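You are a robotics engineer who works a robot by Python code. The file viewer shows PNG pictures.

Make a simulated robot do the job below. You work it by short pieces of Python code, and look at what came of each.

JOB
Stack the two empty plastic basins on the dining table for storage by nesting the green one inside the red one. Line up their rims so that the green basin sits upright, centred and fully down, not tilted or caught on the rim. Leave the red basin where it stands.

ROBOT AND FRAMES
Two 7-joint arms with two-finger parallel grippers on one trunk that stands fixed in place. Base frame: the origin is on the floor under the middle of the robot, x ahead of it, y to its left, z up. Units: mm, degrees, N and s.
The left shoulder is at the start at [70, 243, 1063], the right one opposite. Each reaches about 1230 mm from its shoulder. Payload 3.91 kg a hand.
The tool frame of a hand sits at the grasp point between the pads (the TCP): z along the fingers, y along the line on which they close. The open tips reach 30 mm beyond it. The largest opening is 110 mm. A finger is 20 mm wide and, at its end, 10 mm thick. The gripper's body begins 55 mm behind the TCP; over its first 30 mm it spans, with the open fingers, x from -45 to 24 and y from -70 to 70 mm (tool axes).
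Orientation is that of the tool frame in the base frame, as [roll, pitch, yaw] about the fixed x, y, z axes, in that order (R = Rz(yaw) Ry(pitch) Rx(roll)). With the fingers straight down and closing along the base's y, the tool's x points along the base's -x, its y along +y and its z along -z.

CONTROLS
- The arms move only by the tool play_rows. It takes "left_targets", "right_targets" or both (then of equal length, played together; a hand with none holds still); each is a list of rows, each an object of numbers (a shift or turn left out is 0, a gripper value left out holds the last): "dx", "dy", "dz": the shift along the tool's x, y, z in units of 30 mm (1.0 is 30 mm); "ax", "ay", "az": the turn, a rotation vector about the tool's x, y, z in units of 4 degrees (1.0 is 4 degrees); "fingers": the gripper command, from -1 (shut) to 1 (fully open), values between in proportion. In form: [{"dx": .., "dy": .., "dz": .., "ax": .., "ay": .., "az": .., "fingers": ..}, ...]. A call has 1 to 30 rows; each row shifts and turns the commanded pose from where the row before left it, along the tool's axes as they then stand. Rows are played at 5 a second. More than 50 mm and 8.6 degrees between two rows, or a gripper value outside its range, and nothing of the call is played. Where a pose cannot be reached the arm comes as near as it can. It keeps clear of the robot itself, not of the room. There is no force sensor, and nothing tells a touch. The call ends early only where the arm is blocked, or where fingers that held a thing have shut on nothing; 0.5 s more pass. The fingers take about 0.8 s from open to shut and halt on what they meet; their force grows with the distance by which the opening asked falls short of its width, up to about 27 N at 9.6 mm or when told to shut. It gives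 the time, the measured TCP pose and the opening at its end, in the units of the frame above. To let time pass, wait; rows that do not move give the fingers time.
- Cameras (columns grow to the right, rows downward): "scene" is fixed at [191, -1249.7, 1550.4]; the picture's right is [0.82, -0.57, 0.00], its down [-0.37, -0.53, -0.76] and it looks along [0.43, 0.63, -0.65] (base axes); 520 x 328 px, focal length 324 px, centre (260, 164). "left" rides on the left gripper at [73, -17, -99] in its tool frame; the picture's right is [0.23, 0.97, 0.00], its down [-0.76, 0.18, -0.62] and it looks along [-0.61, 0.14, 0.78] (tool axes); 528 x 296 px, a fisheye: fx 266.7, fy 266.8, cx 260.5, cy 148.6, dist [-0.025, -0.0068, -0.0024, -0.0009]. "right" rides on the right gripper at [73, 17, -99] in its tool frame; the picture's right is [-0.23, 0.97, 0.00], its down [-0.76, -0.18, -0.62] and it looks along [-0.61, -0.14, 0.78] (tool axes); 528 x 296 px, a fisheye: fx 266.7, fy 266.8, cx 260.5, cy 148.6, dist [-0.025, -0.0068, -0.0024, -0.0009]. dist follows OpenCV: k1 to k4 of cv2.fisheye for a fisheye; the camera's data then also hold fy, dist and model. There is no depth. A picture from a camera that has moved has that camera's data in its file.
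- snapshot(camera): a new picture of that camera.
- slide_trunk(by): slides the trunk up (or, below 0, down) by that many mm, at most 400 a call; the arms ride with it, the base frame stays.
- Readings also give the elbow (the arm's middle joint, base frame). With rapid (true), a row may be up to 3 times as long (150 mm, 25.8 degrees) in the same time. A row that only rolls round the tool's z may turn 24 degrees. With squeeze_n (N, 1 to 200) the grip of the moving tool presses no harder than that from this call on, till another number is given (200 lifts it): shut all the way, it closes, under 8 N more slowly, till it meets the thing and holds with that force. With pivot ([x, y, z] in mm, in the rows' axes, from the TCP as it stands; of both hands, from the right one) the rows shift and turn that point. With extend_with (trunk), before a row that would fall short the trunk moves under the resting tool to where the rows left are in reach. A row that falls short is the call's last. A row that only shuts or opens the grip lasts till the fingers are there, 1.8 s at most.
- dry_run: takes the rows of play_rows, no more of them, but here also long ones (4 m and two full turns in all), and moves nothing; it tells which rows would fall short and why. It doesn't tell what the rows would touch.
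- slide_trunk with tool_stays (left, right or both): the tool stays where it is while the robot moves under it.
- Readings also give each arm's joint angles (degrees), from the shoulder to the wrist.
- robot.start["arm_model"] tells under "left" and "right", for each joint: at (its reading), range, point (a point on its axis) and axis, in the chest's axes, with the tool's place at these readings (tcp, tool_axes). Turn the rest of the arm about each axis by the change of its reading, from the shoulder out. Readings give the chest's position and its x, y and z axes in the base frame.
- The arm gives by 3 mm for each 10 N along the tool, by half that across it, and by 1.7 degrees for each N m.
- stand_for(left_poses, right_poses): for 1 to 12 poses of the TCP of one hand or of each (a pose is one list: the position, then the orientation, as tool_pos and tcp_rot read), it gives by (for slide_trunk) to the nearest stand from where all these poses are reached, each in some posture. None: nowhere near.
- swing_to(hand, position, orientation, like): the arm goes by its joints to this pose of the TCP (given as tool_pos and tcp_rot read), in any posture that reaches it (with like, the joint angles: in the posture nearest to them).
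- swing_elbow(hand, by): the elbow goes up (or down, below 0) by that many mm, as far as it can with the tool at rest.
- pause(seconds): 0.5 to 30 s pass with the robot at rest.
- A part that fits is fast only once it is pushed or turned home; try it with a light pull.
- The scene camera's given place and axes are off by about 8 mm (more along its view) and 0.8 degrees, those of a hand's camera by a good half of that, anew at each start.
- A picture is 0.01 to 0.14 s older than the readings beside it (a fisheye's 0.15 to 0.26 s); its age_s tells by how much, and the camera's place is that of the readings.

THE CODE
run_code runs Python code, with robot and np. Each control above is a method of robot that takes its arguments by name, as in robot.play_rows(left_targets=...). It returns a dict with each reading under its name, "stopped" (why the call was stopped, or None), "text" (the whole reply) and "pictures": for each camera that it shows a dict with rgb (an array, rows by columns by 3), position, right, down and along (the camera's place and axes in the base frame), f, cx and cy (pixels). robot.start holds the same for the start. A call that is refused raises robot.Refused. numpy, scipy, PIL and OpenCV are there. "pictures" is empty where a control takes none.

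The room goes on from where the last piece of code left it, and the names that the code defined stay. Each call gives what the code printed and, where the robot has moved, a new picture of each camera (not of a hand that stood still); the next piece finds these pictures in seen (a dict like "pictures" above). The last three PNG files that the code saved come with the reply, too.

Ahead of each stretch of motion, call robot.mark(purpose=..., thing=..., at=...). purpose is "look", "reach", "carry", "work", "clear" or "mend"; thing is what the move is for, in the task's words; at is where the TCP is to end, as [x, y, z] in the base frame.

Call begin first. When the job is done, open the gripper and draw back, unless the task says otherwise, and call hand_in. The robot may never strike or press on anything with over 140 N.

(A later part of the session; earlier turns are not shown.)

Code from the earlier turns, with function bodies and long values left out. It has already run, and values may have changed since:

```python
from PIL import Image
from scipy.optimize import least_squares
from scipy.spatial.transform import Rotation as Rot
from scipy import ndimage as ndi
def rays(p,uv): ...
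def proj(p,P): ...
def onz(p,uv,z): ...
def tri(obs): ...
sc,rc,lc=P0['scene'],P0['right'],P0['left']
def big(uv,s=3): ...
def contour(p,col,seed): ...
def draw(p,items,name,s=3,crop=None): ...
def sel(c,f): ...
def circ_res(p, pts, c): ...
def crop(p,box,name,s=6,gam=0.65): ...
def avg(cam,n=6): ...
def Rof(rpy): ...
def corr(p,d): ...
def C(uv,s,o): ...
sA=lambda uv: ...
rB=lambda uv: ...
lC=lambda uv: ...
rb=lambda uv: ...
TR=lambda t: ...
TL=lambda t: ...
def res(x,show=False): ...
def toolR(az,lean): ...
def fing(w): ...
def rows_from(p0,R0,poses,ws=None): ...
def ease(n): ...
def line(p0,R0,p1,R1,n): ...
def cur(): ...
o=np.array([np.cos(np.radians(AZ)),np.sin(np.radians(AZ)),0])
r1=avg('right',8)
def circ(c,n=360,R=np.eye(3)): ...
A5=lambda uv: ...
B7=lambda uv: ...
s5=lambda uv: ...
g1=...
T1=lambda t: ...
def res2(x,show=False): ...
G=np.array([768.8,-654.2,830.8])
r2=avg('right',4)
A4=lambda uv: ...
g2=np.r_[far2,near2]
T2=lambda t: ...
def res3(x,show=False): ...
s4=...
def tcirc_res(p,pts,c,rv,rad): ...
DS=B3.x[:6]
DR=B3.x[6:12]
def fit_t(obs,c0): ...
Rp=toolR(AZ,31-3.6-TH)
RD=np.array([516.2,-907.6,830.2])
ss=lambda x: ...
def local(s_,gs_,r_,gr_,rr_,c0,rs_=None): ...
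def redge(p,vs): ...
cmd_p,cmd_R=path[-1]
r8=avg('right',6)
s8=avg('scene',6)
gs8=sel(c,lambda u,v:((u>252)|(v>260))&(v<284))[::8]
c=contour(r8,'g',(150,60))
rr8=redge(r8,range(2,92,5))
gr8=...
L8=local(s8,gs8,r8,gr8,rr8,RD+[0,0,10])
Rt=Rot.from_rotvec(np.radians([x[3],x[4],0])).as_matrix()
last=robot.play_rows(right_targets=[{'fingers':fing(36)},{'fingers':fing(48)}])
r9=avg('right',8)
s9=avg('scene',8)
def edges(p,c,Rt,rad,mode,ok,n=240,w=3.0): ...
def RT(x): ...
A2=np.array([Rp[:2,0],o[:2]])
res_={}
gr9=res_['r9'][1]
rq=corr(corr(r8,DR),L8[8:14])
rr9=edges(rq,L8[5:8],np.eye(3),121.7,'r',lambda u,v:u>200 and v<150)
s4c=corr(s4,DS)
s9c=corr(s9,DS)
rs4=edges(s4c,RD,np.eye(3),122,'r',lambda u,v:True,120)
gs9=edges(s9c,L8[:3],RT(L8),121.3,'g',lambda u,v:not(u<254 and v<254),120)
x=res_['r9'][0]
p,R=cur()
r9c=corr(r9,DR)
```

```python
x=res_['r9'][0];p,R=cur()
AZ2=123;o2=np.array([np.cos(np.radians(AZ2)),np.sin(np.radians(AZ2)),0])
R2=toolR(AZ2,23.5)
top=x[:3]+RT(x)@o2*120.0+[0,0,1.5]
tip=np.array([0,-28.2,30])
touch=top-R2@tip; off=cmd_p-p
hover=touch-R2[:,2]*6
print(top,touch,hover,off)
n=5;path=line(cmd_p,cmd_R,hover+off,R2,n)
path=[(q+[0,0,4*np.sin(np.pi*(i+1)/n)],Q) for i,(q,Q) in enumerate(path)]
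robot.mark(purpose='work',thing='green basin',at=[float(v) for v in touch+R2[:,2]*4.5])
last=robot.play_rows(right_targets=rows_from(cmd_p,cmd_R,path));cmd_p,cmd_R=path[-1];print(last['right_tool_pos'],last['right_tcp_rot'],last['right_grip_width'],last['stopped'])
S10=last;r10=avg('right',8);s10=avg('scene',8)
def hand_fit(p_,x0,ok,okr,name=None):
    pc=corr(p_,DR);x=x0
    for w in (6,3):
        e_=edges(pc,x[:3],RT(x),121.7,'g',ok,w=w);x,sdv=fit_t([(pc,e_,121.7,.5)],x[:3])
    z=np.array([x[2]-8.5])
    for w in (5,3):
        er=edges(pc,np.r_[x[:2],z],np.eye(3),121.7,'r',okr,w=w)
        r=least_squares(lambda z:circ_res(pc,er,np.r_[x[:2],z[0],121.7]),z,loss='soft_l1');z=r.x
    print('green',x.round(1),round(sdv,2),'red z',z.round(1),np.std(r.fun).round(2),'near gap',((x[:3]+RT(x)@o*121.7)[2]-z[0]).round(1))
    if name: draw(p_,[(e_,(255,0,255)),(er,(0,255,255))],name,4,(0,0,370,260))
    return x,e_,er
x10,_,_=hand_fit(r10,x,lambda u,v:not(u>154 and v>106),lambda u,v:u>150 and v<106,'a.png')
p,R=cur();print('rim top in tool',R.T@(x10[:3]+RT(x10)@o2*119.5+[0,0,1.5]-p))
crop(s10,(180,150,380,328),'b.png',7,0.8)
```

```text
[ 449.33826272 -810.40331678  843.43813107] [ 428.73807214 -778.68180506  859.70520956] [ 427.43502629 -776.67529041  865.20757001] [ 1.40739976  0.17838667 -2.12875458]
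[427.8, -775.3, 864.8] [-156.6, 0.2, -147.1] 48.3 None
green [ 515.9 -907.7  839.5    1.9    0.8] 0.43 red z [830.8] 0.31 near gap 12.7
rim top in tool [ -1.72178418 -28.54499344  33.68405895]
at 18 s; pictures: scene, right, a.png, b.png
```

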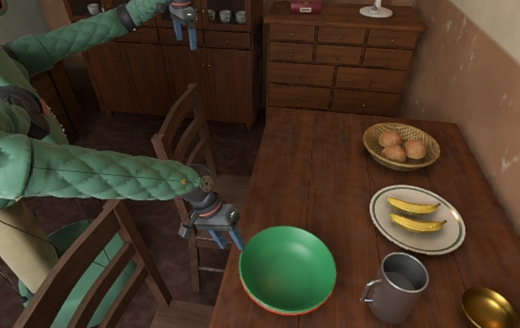

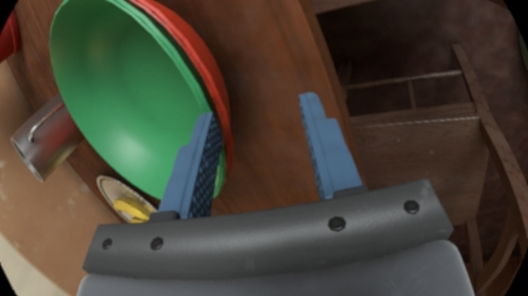

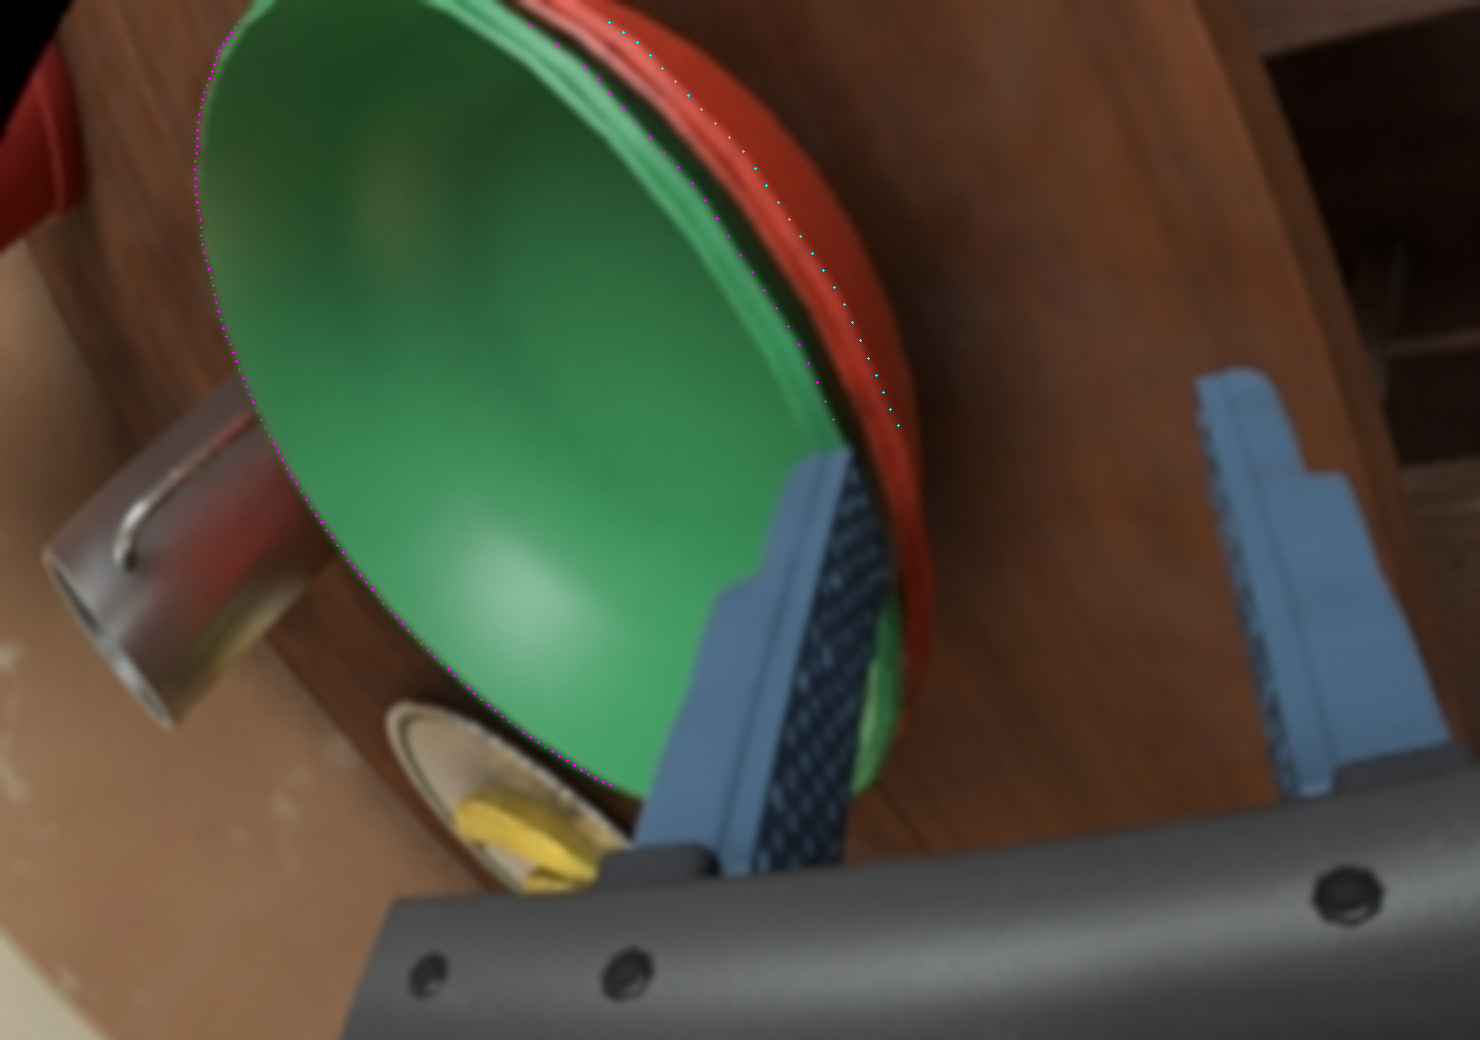

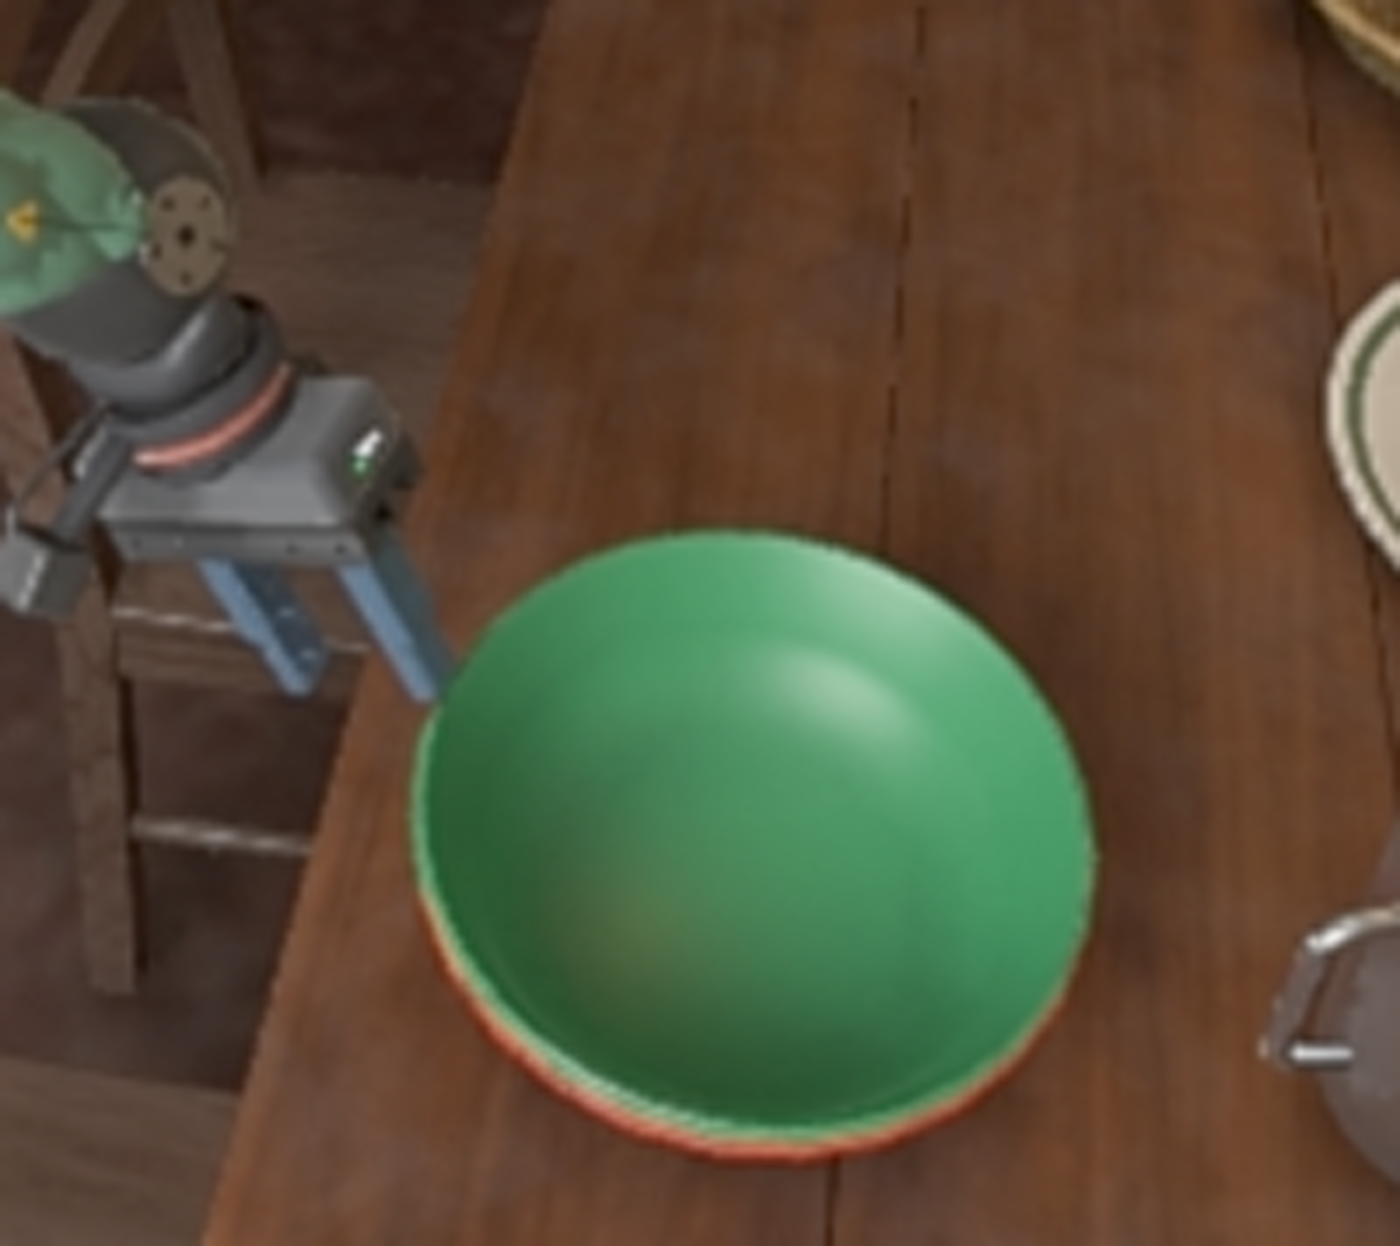

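```python
path=line(cmd_p,cmd_R,cmd_p+cmd_R@[0,0.3,8.5],cmd_R,4)
last=robot.play_rows(right_targets=rows_from(cmd_p,cmd_R,path));cmd_p,cmd_R=path[-1];print(last['right_tool_pos'],last['right_tcp_rot'],last['right_grip_width'],last['stopped'])
S11=last;r11=avg('right',8);s11=avg('scene',8)
x11,_,_=hand_fit(r11,x10-[0,0,1,1,.5],lambda u,v:not(u>154 and v>106),lambda u,v:u>150 and v<106,'a.png')
p,R=cur();print('rim top in tool',R.T@(x11[:3]+RT(x11)@o2*119.5+[0,0,1.5]-p))
crop(s11,(180,150,380,328),'b.png',7,0.8)
```

```text
[429.4, -777.8, 857.4] [-156.6, 0.2, -147.1] 47.9 None
green [ 515.6 -910.1  838.8    1.8    0.5] 0.43 red z [830.1] 0.39 near gap 12.1
rim top in tool [ -0.21177455 -29.98993174  27.52767863]
at 19 s; pictures: scene, right, a.png, b.png
```

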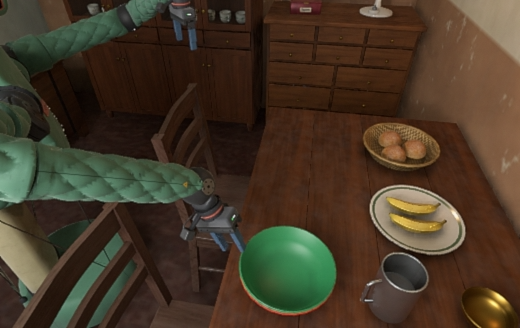

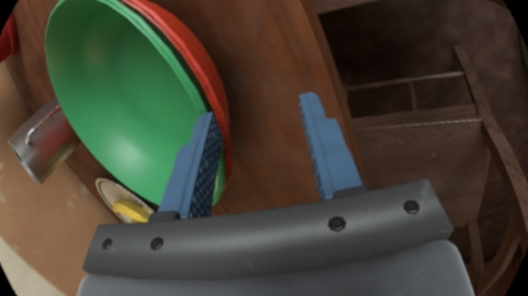

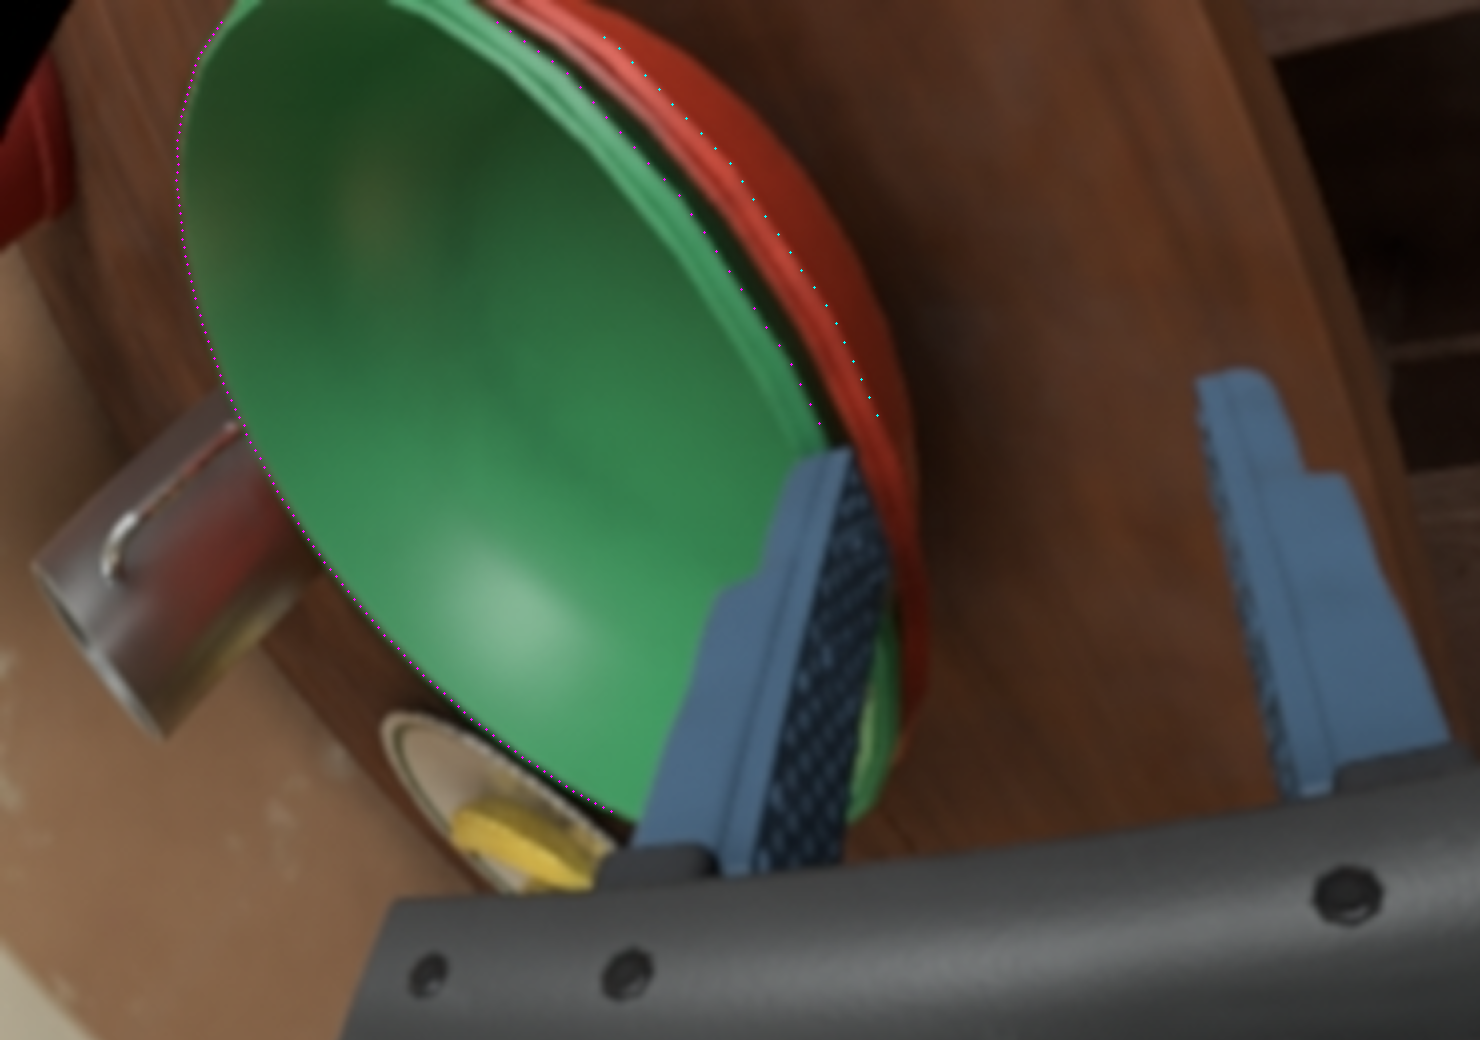

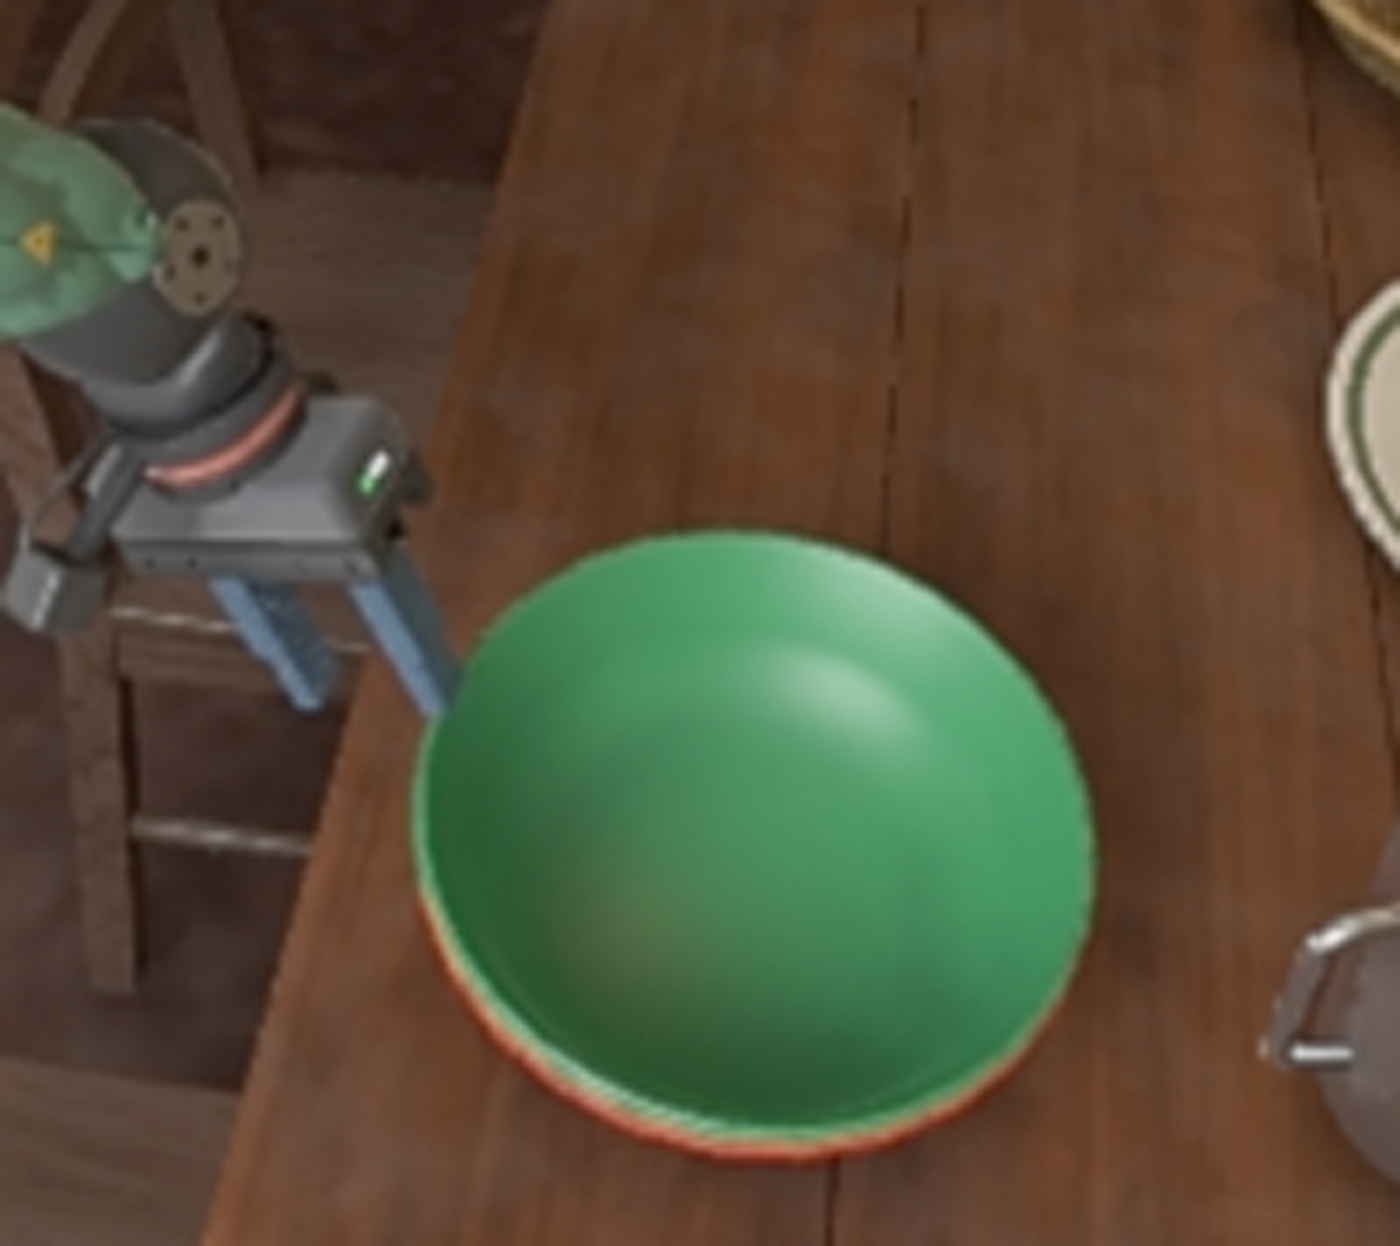

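```python
path=line(cmd_p,cmd_R,cmd_p+cmd_R@[0,-0.2,3.8],cmd_R,3)
last=robot.play_rows(right_targets=rows_from(cmd_p,cmd_R,path));cmd_p,cmd_R=path[-1];print(last['right_tool_pos'],last['right_tcp_rot'],last['right_grip_width'],last['stopped'])
S12=last;r12=avg('right',8);s12=avg('scene',8)
x12,_,_=hand_fit(r12,x11-[0,0,1,1,.5],lambda u,v:not(u>154 and v>106),lambda u,v:u>150 and v<106,'a.png')
p,R=cur();print('rim top in tool',R.T@(x12[:3]+RT(x12)@o2*119.5+[0,0,1.5]-p))
crop(s12,(180,150,380,328),'b.png',7,0.8)
```

```text
[429.1, -779.1, 853.3] [-156.6, 0.2, -147.1] 47.9 None
green [ 516.2 -909.7  837.8    0.7   -0.1] 0.5 red z [828.8] 0.31 near gap 9.9
rim top in tool [ -1.99713275 -29.27700235  26.67900453]
at 20 s; pictures: scene, right, a.png, b.png
```

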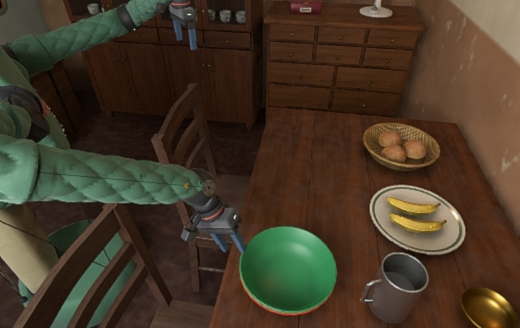

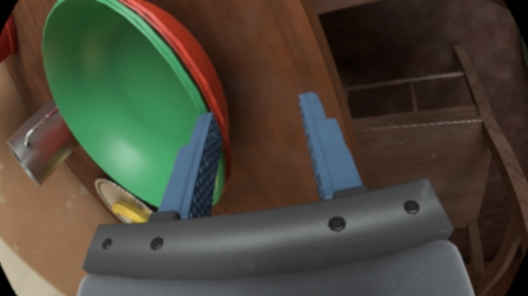

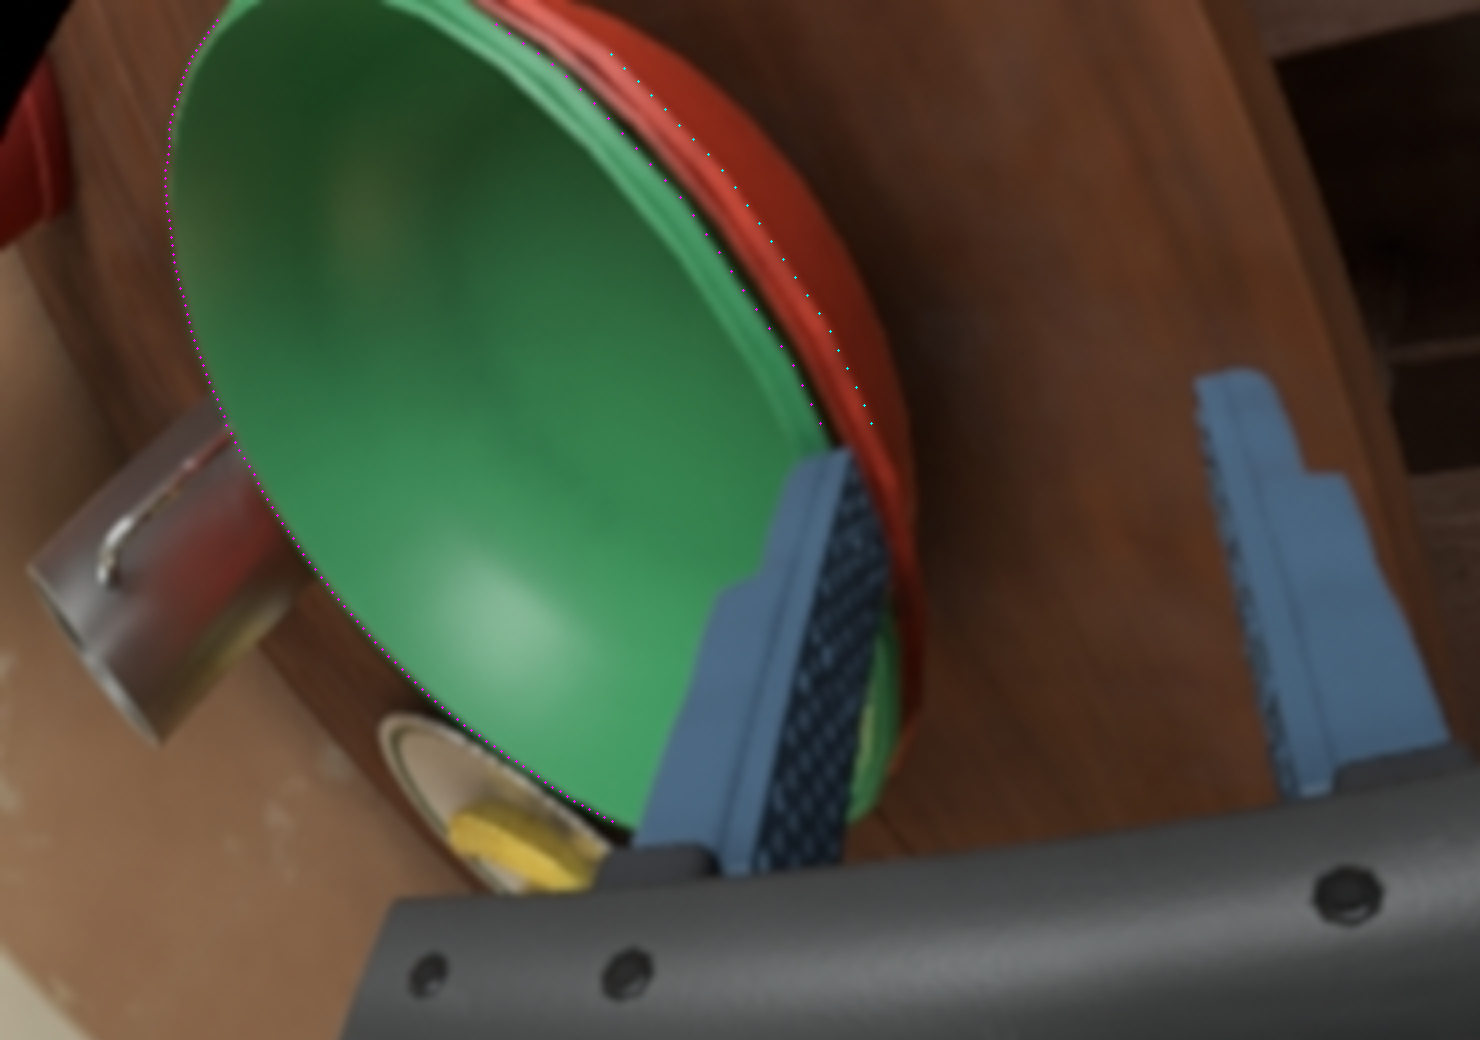

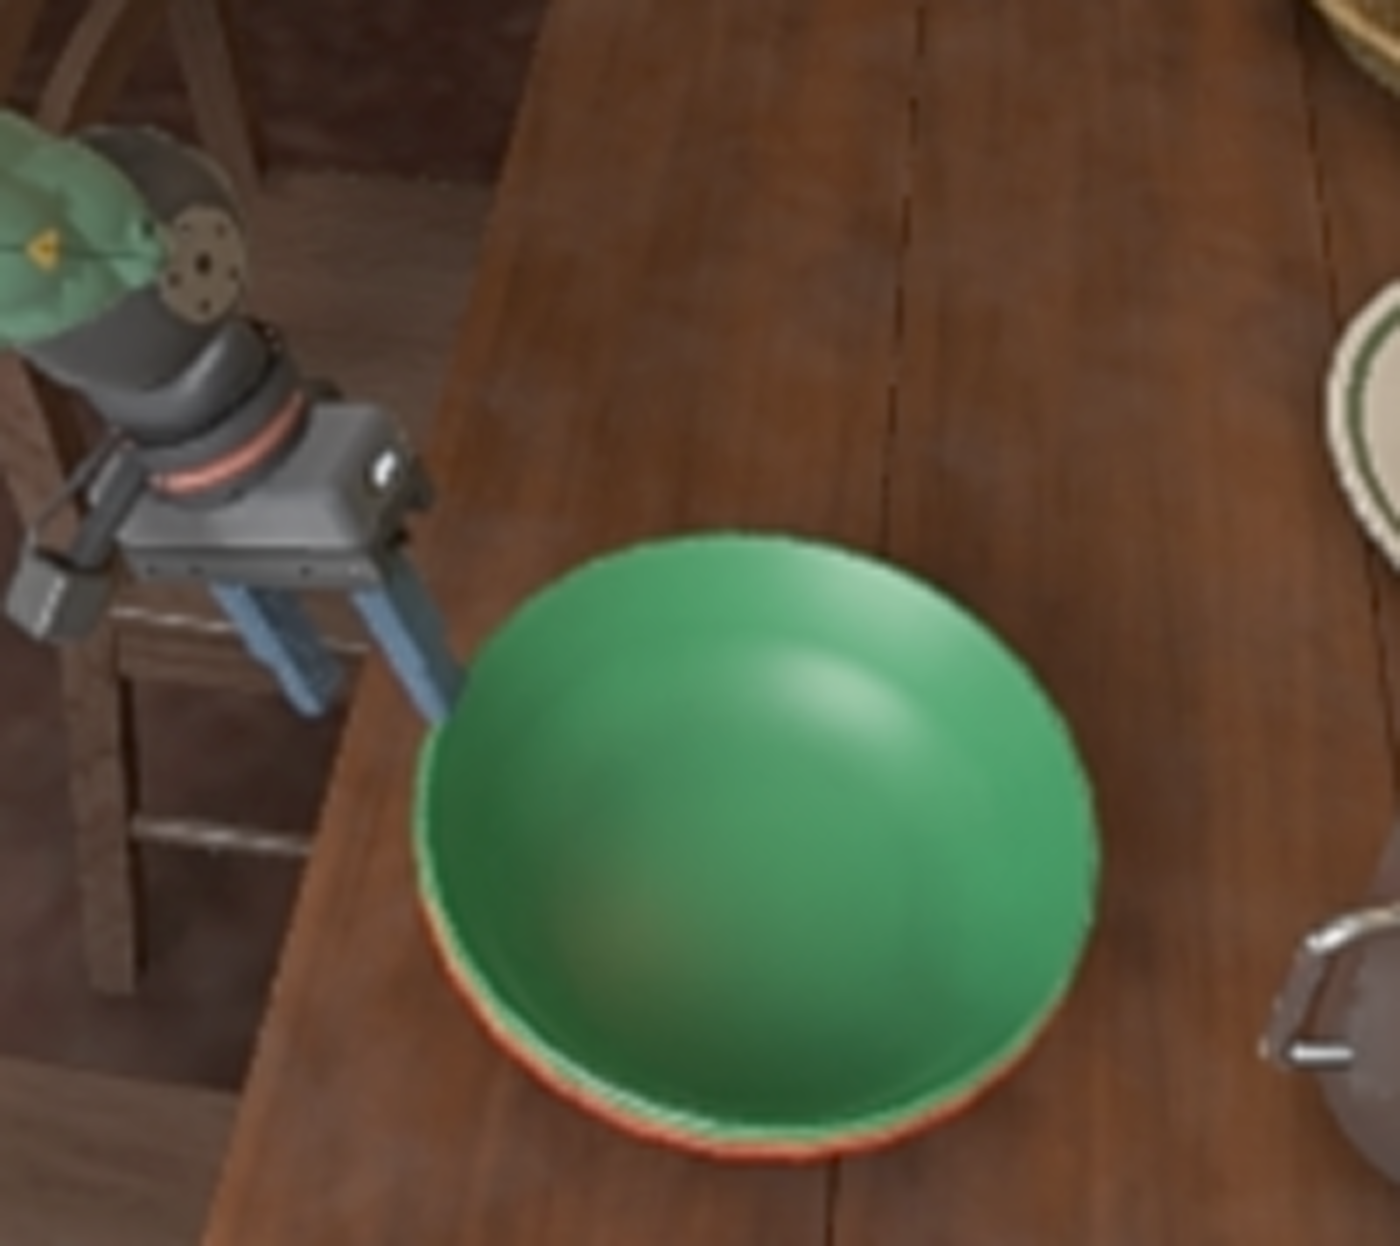

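```python
path=[(cmd_p+cmd_R@[0,0,1.4],cmd_R)]
last=robot.play_rows(right_targets=rows_from(cmd_p,cmd_R,path));cmd_p,cmd_R=path[-1]
r13=avg('right',4)
x13,_,_=hand_fit(r13,x12,lambda u,v:not(u>154 and v>106),lambda u,v:u>150 and v<106)
end=cmd_p-cmd_R[:,2]*70+[0,0,85]
n=8;path=line(cmd_p,cmd_R,end,cmd_R,n)
ws=48+(110-48)*ss((np.arange(1,n+1)-2)/6)
robot.mark(purpose='clear',thing='green basin',at=[float(v) for v in end])
last=robot.play_rows(right_targets=rows_from(cmd_p,cmd_R,path,ws));cmd_p,cmd_R=path[-1];print(last['text'])
r14=avg('right',8);s14=avg('scene',8)
crop(r14,(0,0,528,296),'a.png',3,0.9);crop(s14,(180,150,380,328),'b.png',7,0.8)
```

```text
green [ 516.1 -909.9  837.8    0.2   -0.4] 0.57 red z [828.4] 0.3 near gap 9.1
time: 23.0
left_tool_pos: [673.1, -97.1, 1150.3]
left_tcp_rot: [179.8, -0.1, -179.9]
left_grip_width: 110.3
left_joint angles: [95.1, 15.2, -64.8, 98.0, 99.1, -115.3, 85.9]
left_elbow: [598.1, 351.3, 1126.5]
right_tool_pos: [415.1, -756.8, 1001.4]
right_tcp_rot: [-156.7, 0.1, -147.1]
right_grip_width: 109.4
right_joint angles: [31.0, 134.0, -47.8, 124.8, 93.7, -53.2, -20.7]
right_elbow: [-96.1, -650.6, 1381.2]
right joints allow a turn about the tool's z of: [200.0, -150.0]
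trunk travel left (down, up): [-508.0, 432.0]
chest position: [5.7, -4.9, 1063.5]
chest axes: [[1.0, 0.0, -0.0064], [0.0, 1.0, 0.0041], [0.0064, -0.0041, 1.0]]
at 23 s; pictures: scene, right, a.png, b.png
```

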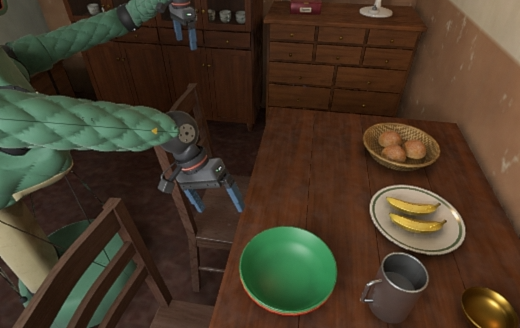

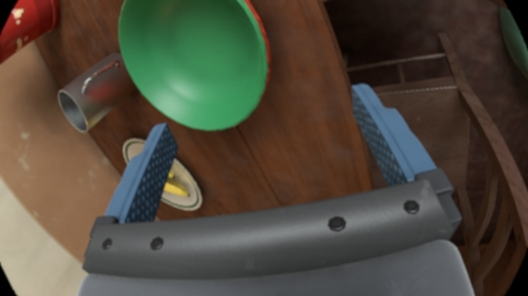

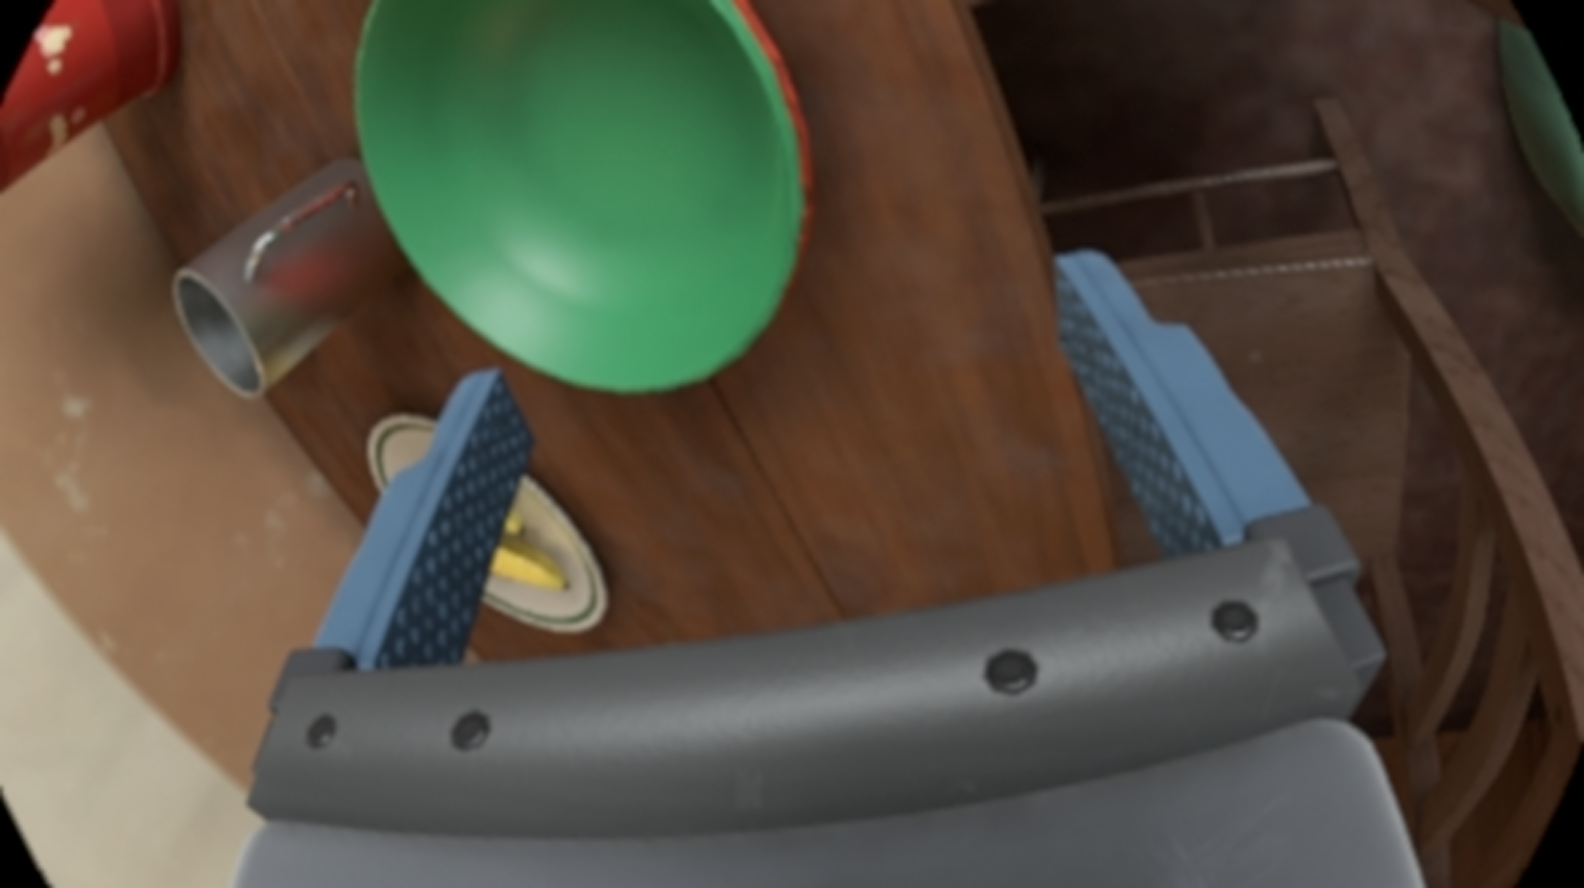

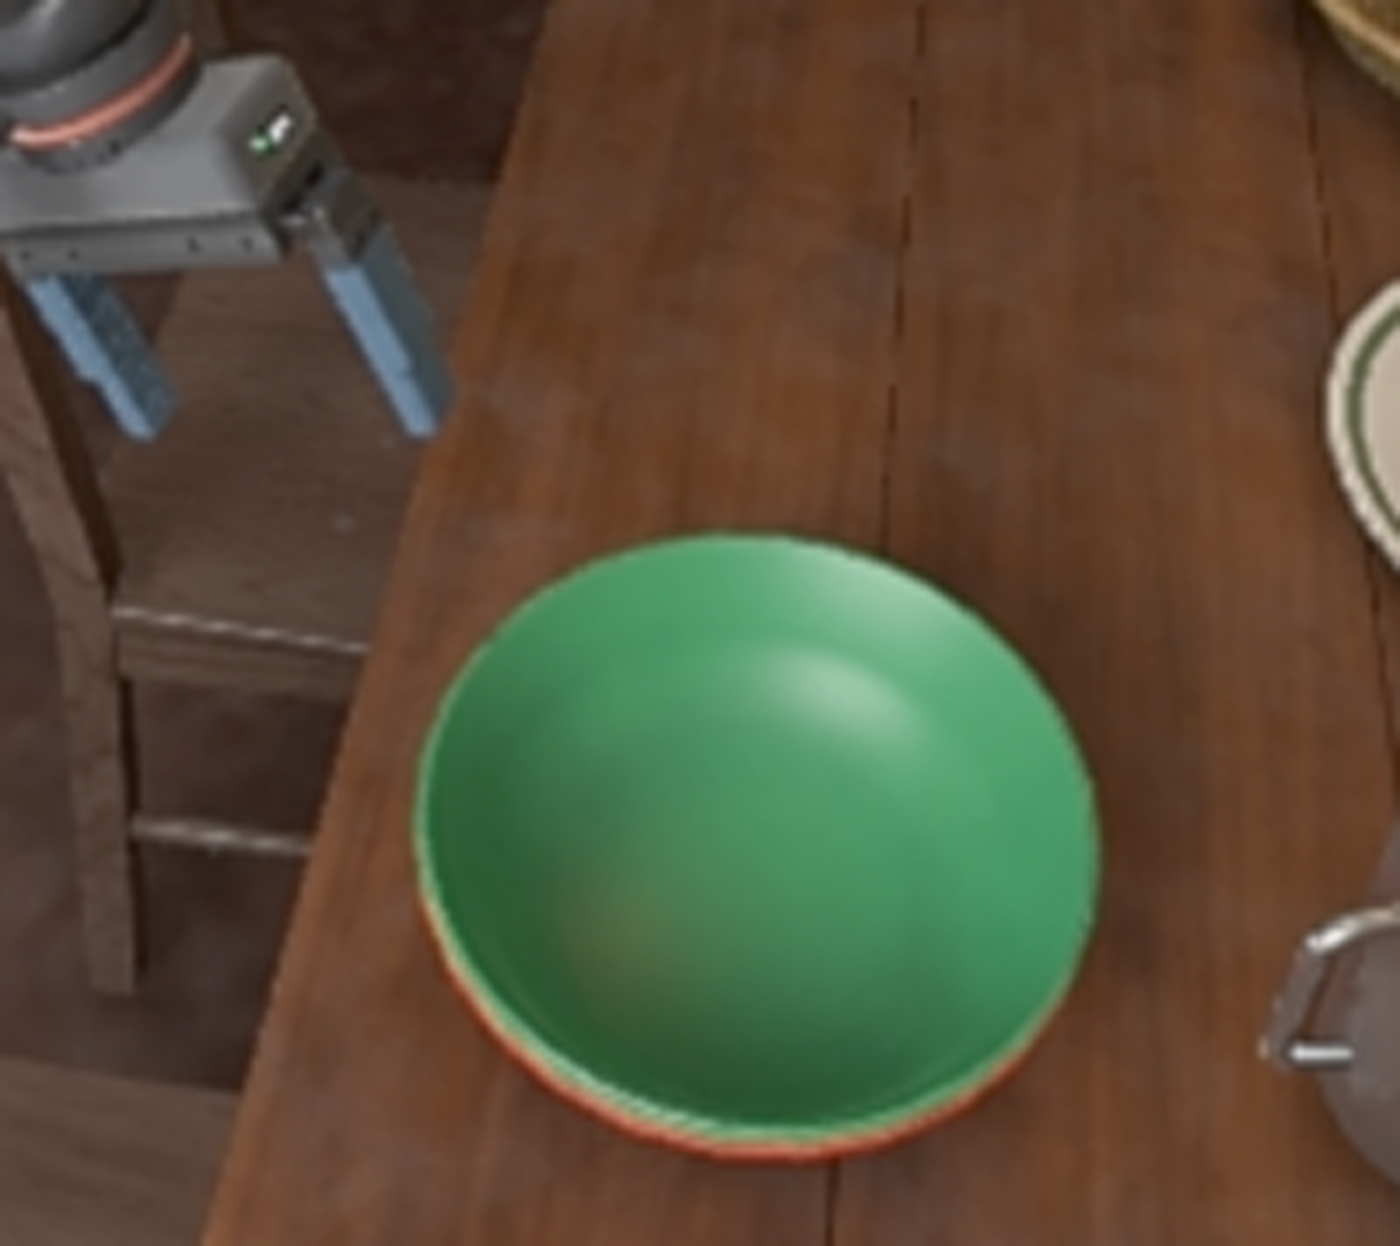

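```python
for nm,s_ in [('before press',s10),('pressed',s12),('final',s14)]:
    sC=corr(s_,DS)
    e_=edges(sC,np.array([517,-908,838.]),np.eye(3),121.3,'g',lambda u,v:not(u<250 and 240<v<256) and v<285,120)
    er=edges(sC,RD,np.eye(3),122,'r',lambda u,v:v>290,120)
    r=least_squares(lambda c:circ_res(sC,e_,np.r_[c[:2],838.5,c[2]]),[516,-907,121.7])
    q=least_squares(lambda c:circ_res(sC,er,np.r_[c[:2],830,121.2]),[516,-907])
    print(nm,'green',r.x.round(1),'red',q.x.round(1))
er=edges(s4c,RD,np.eye(3),122,'r',lambda u,v:v>290,120);print('red at first',least_squares(lambda c:circ_res(s4c,er,np.r_[c[:2],830,121.2]),[516,-907]).x.round(1))
x14,e14,er14=hand_fit(r14,x13,lambda u,v:True,lambda u,v:u>240 and v<60,'a.png')
gs14=edges(corr(s14,DS),np.array([517,-908,838.]),np.eye(3),121.3,'g',lambda u,v:v<285,120)
L14=local(s14,gs14,r14,e14[::3],er14,RD+[0,0,9],rs4)
d=np.abs(s14['rgb'].astype(float)-sc['rgb']).max(2)
Image.fromarray(np.clip(d*4,0,255).astype(np.uint8)).resize((1040,656)).save('b.png')
```

```text
before press green [ 516.3 -905.3  121.2] red [ 516.4 -909.1]
pressed green [ 516.8 -907.3  121.4] red [ 516.3 -909.1]
final green [ 517.1 -907.6  121.6] red [ 516.4 -909.2]
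red at first [ 516.3 -907.9]
green [ 514.7 -910.3  838.4    0.1   -0.8] 0.36 red z [828.1] 0.25 near gap 9.2
green [ 516.5 -908.1  838.2    0.3   -0.9] red [ 516.6 -907.2  829.3] cam [ 0.3  1.1  0.5 -0.2  0.2 -0.  -0.5 -0.3] rms 0.2
green-red radial,tangent,up [-0.5  0.7  8.9] sd [0.4 0.7 1.3] tilt about x, radial [ 0.4 -0.8]
at 23 s; pictures: a.png, b.png
```

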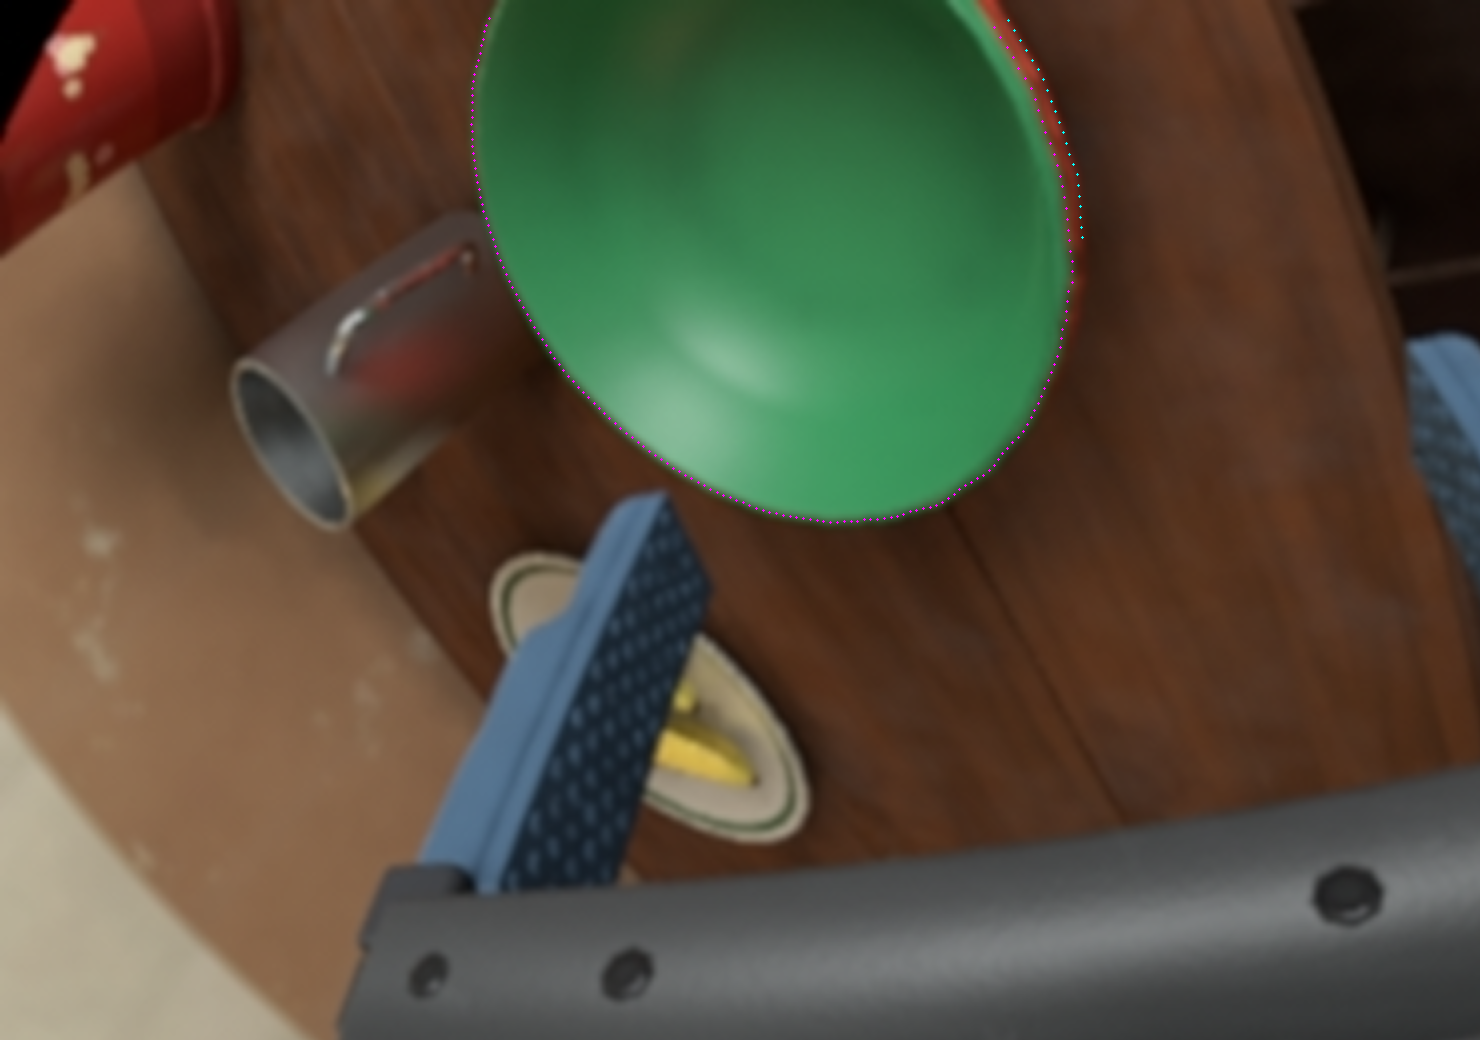

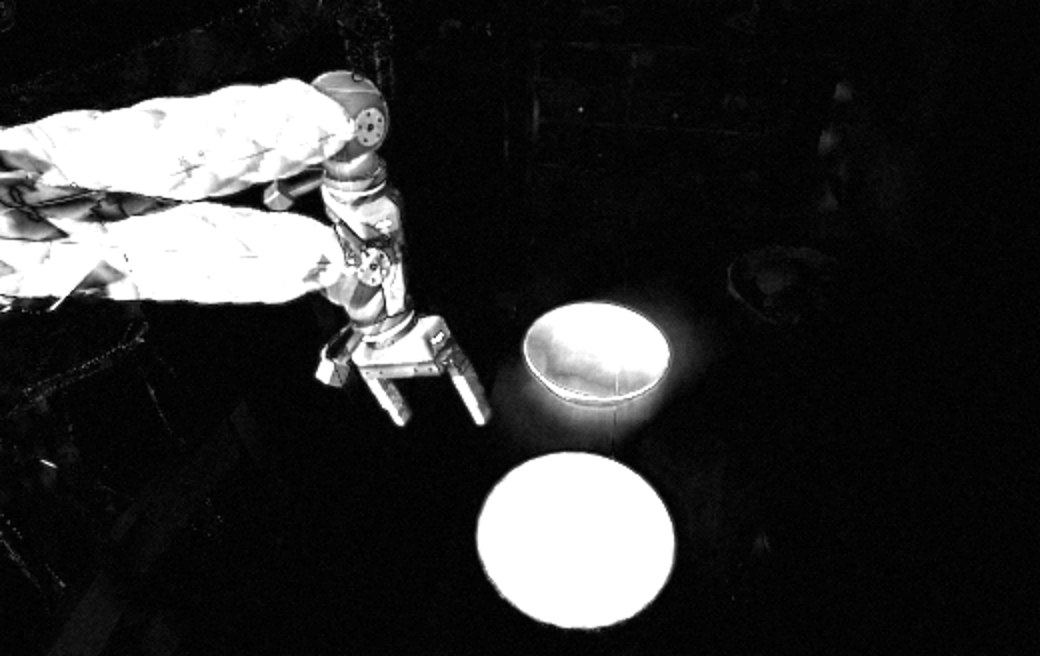

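Request:
hand_in()

```text
Handed in.
```

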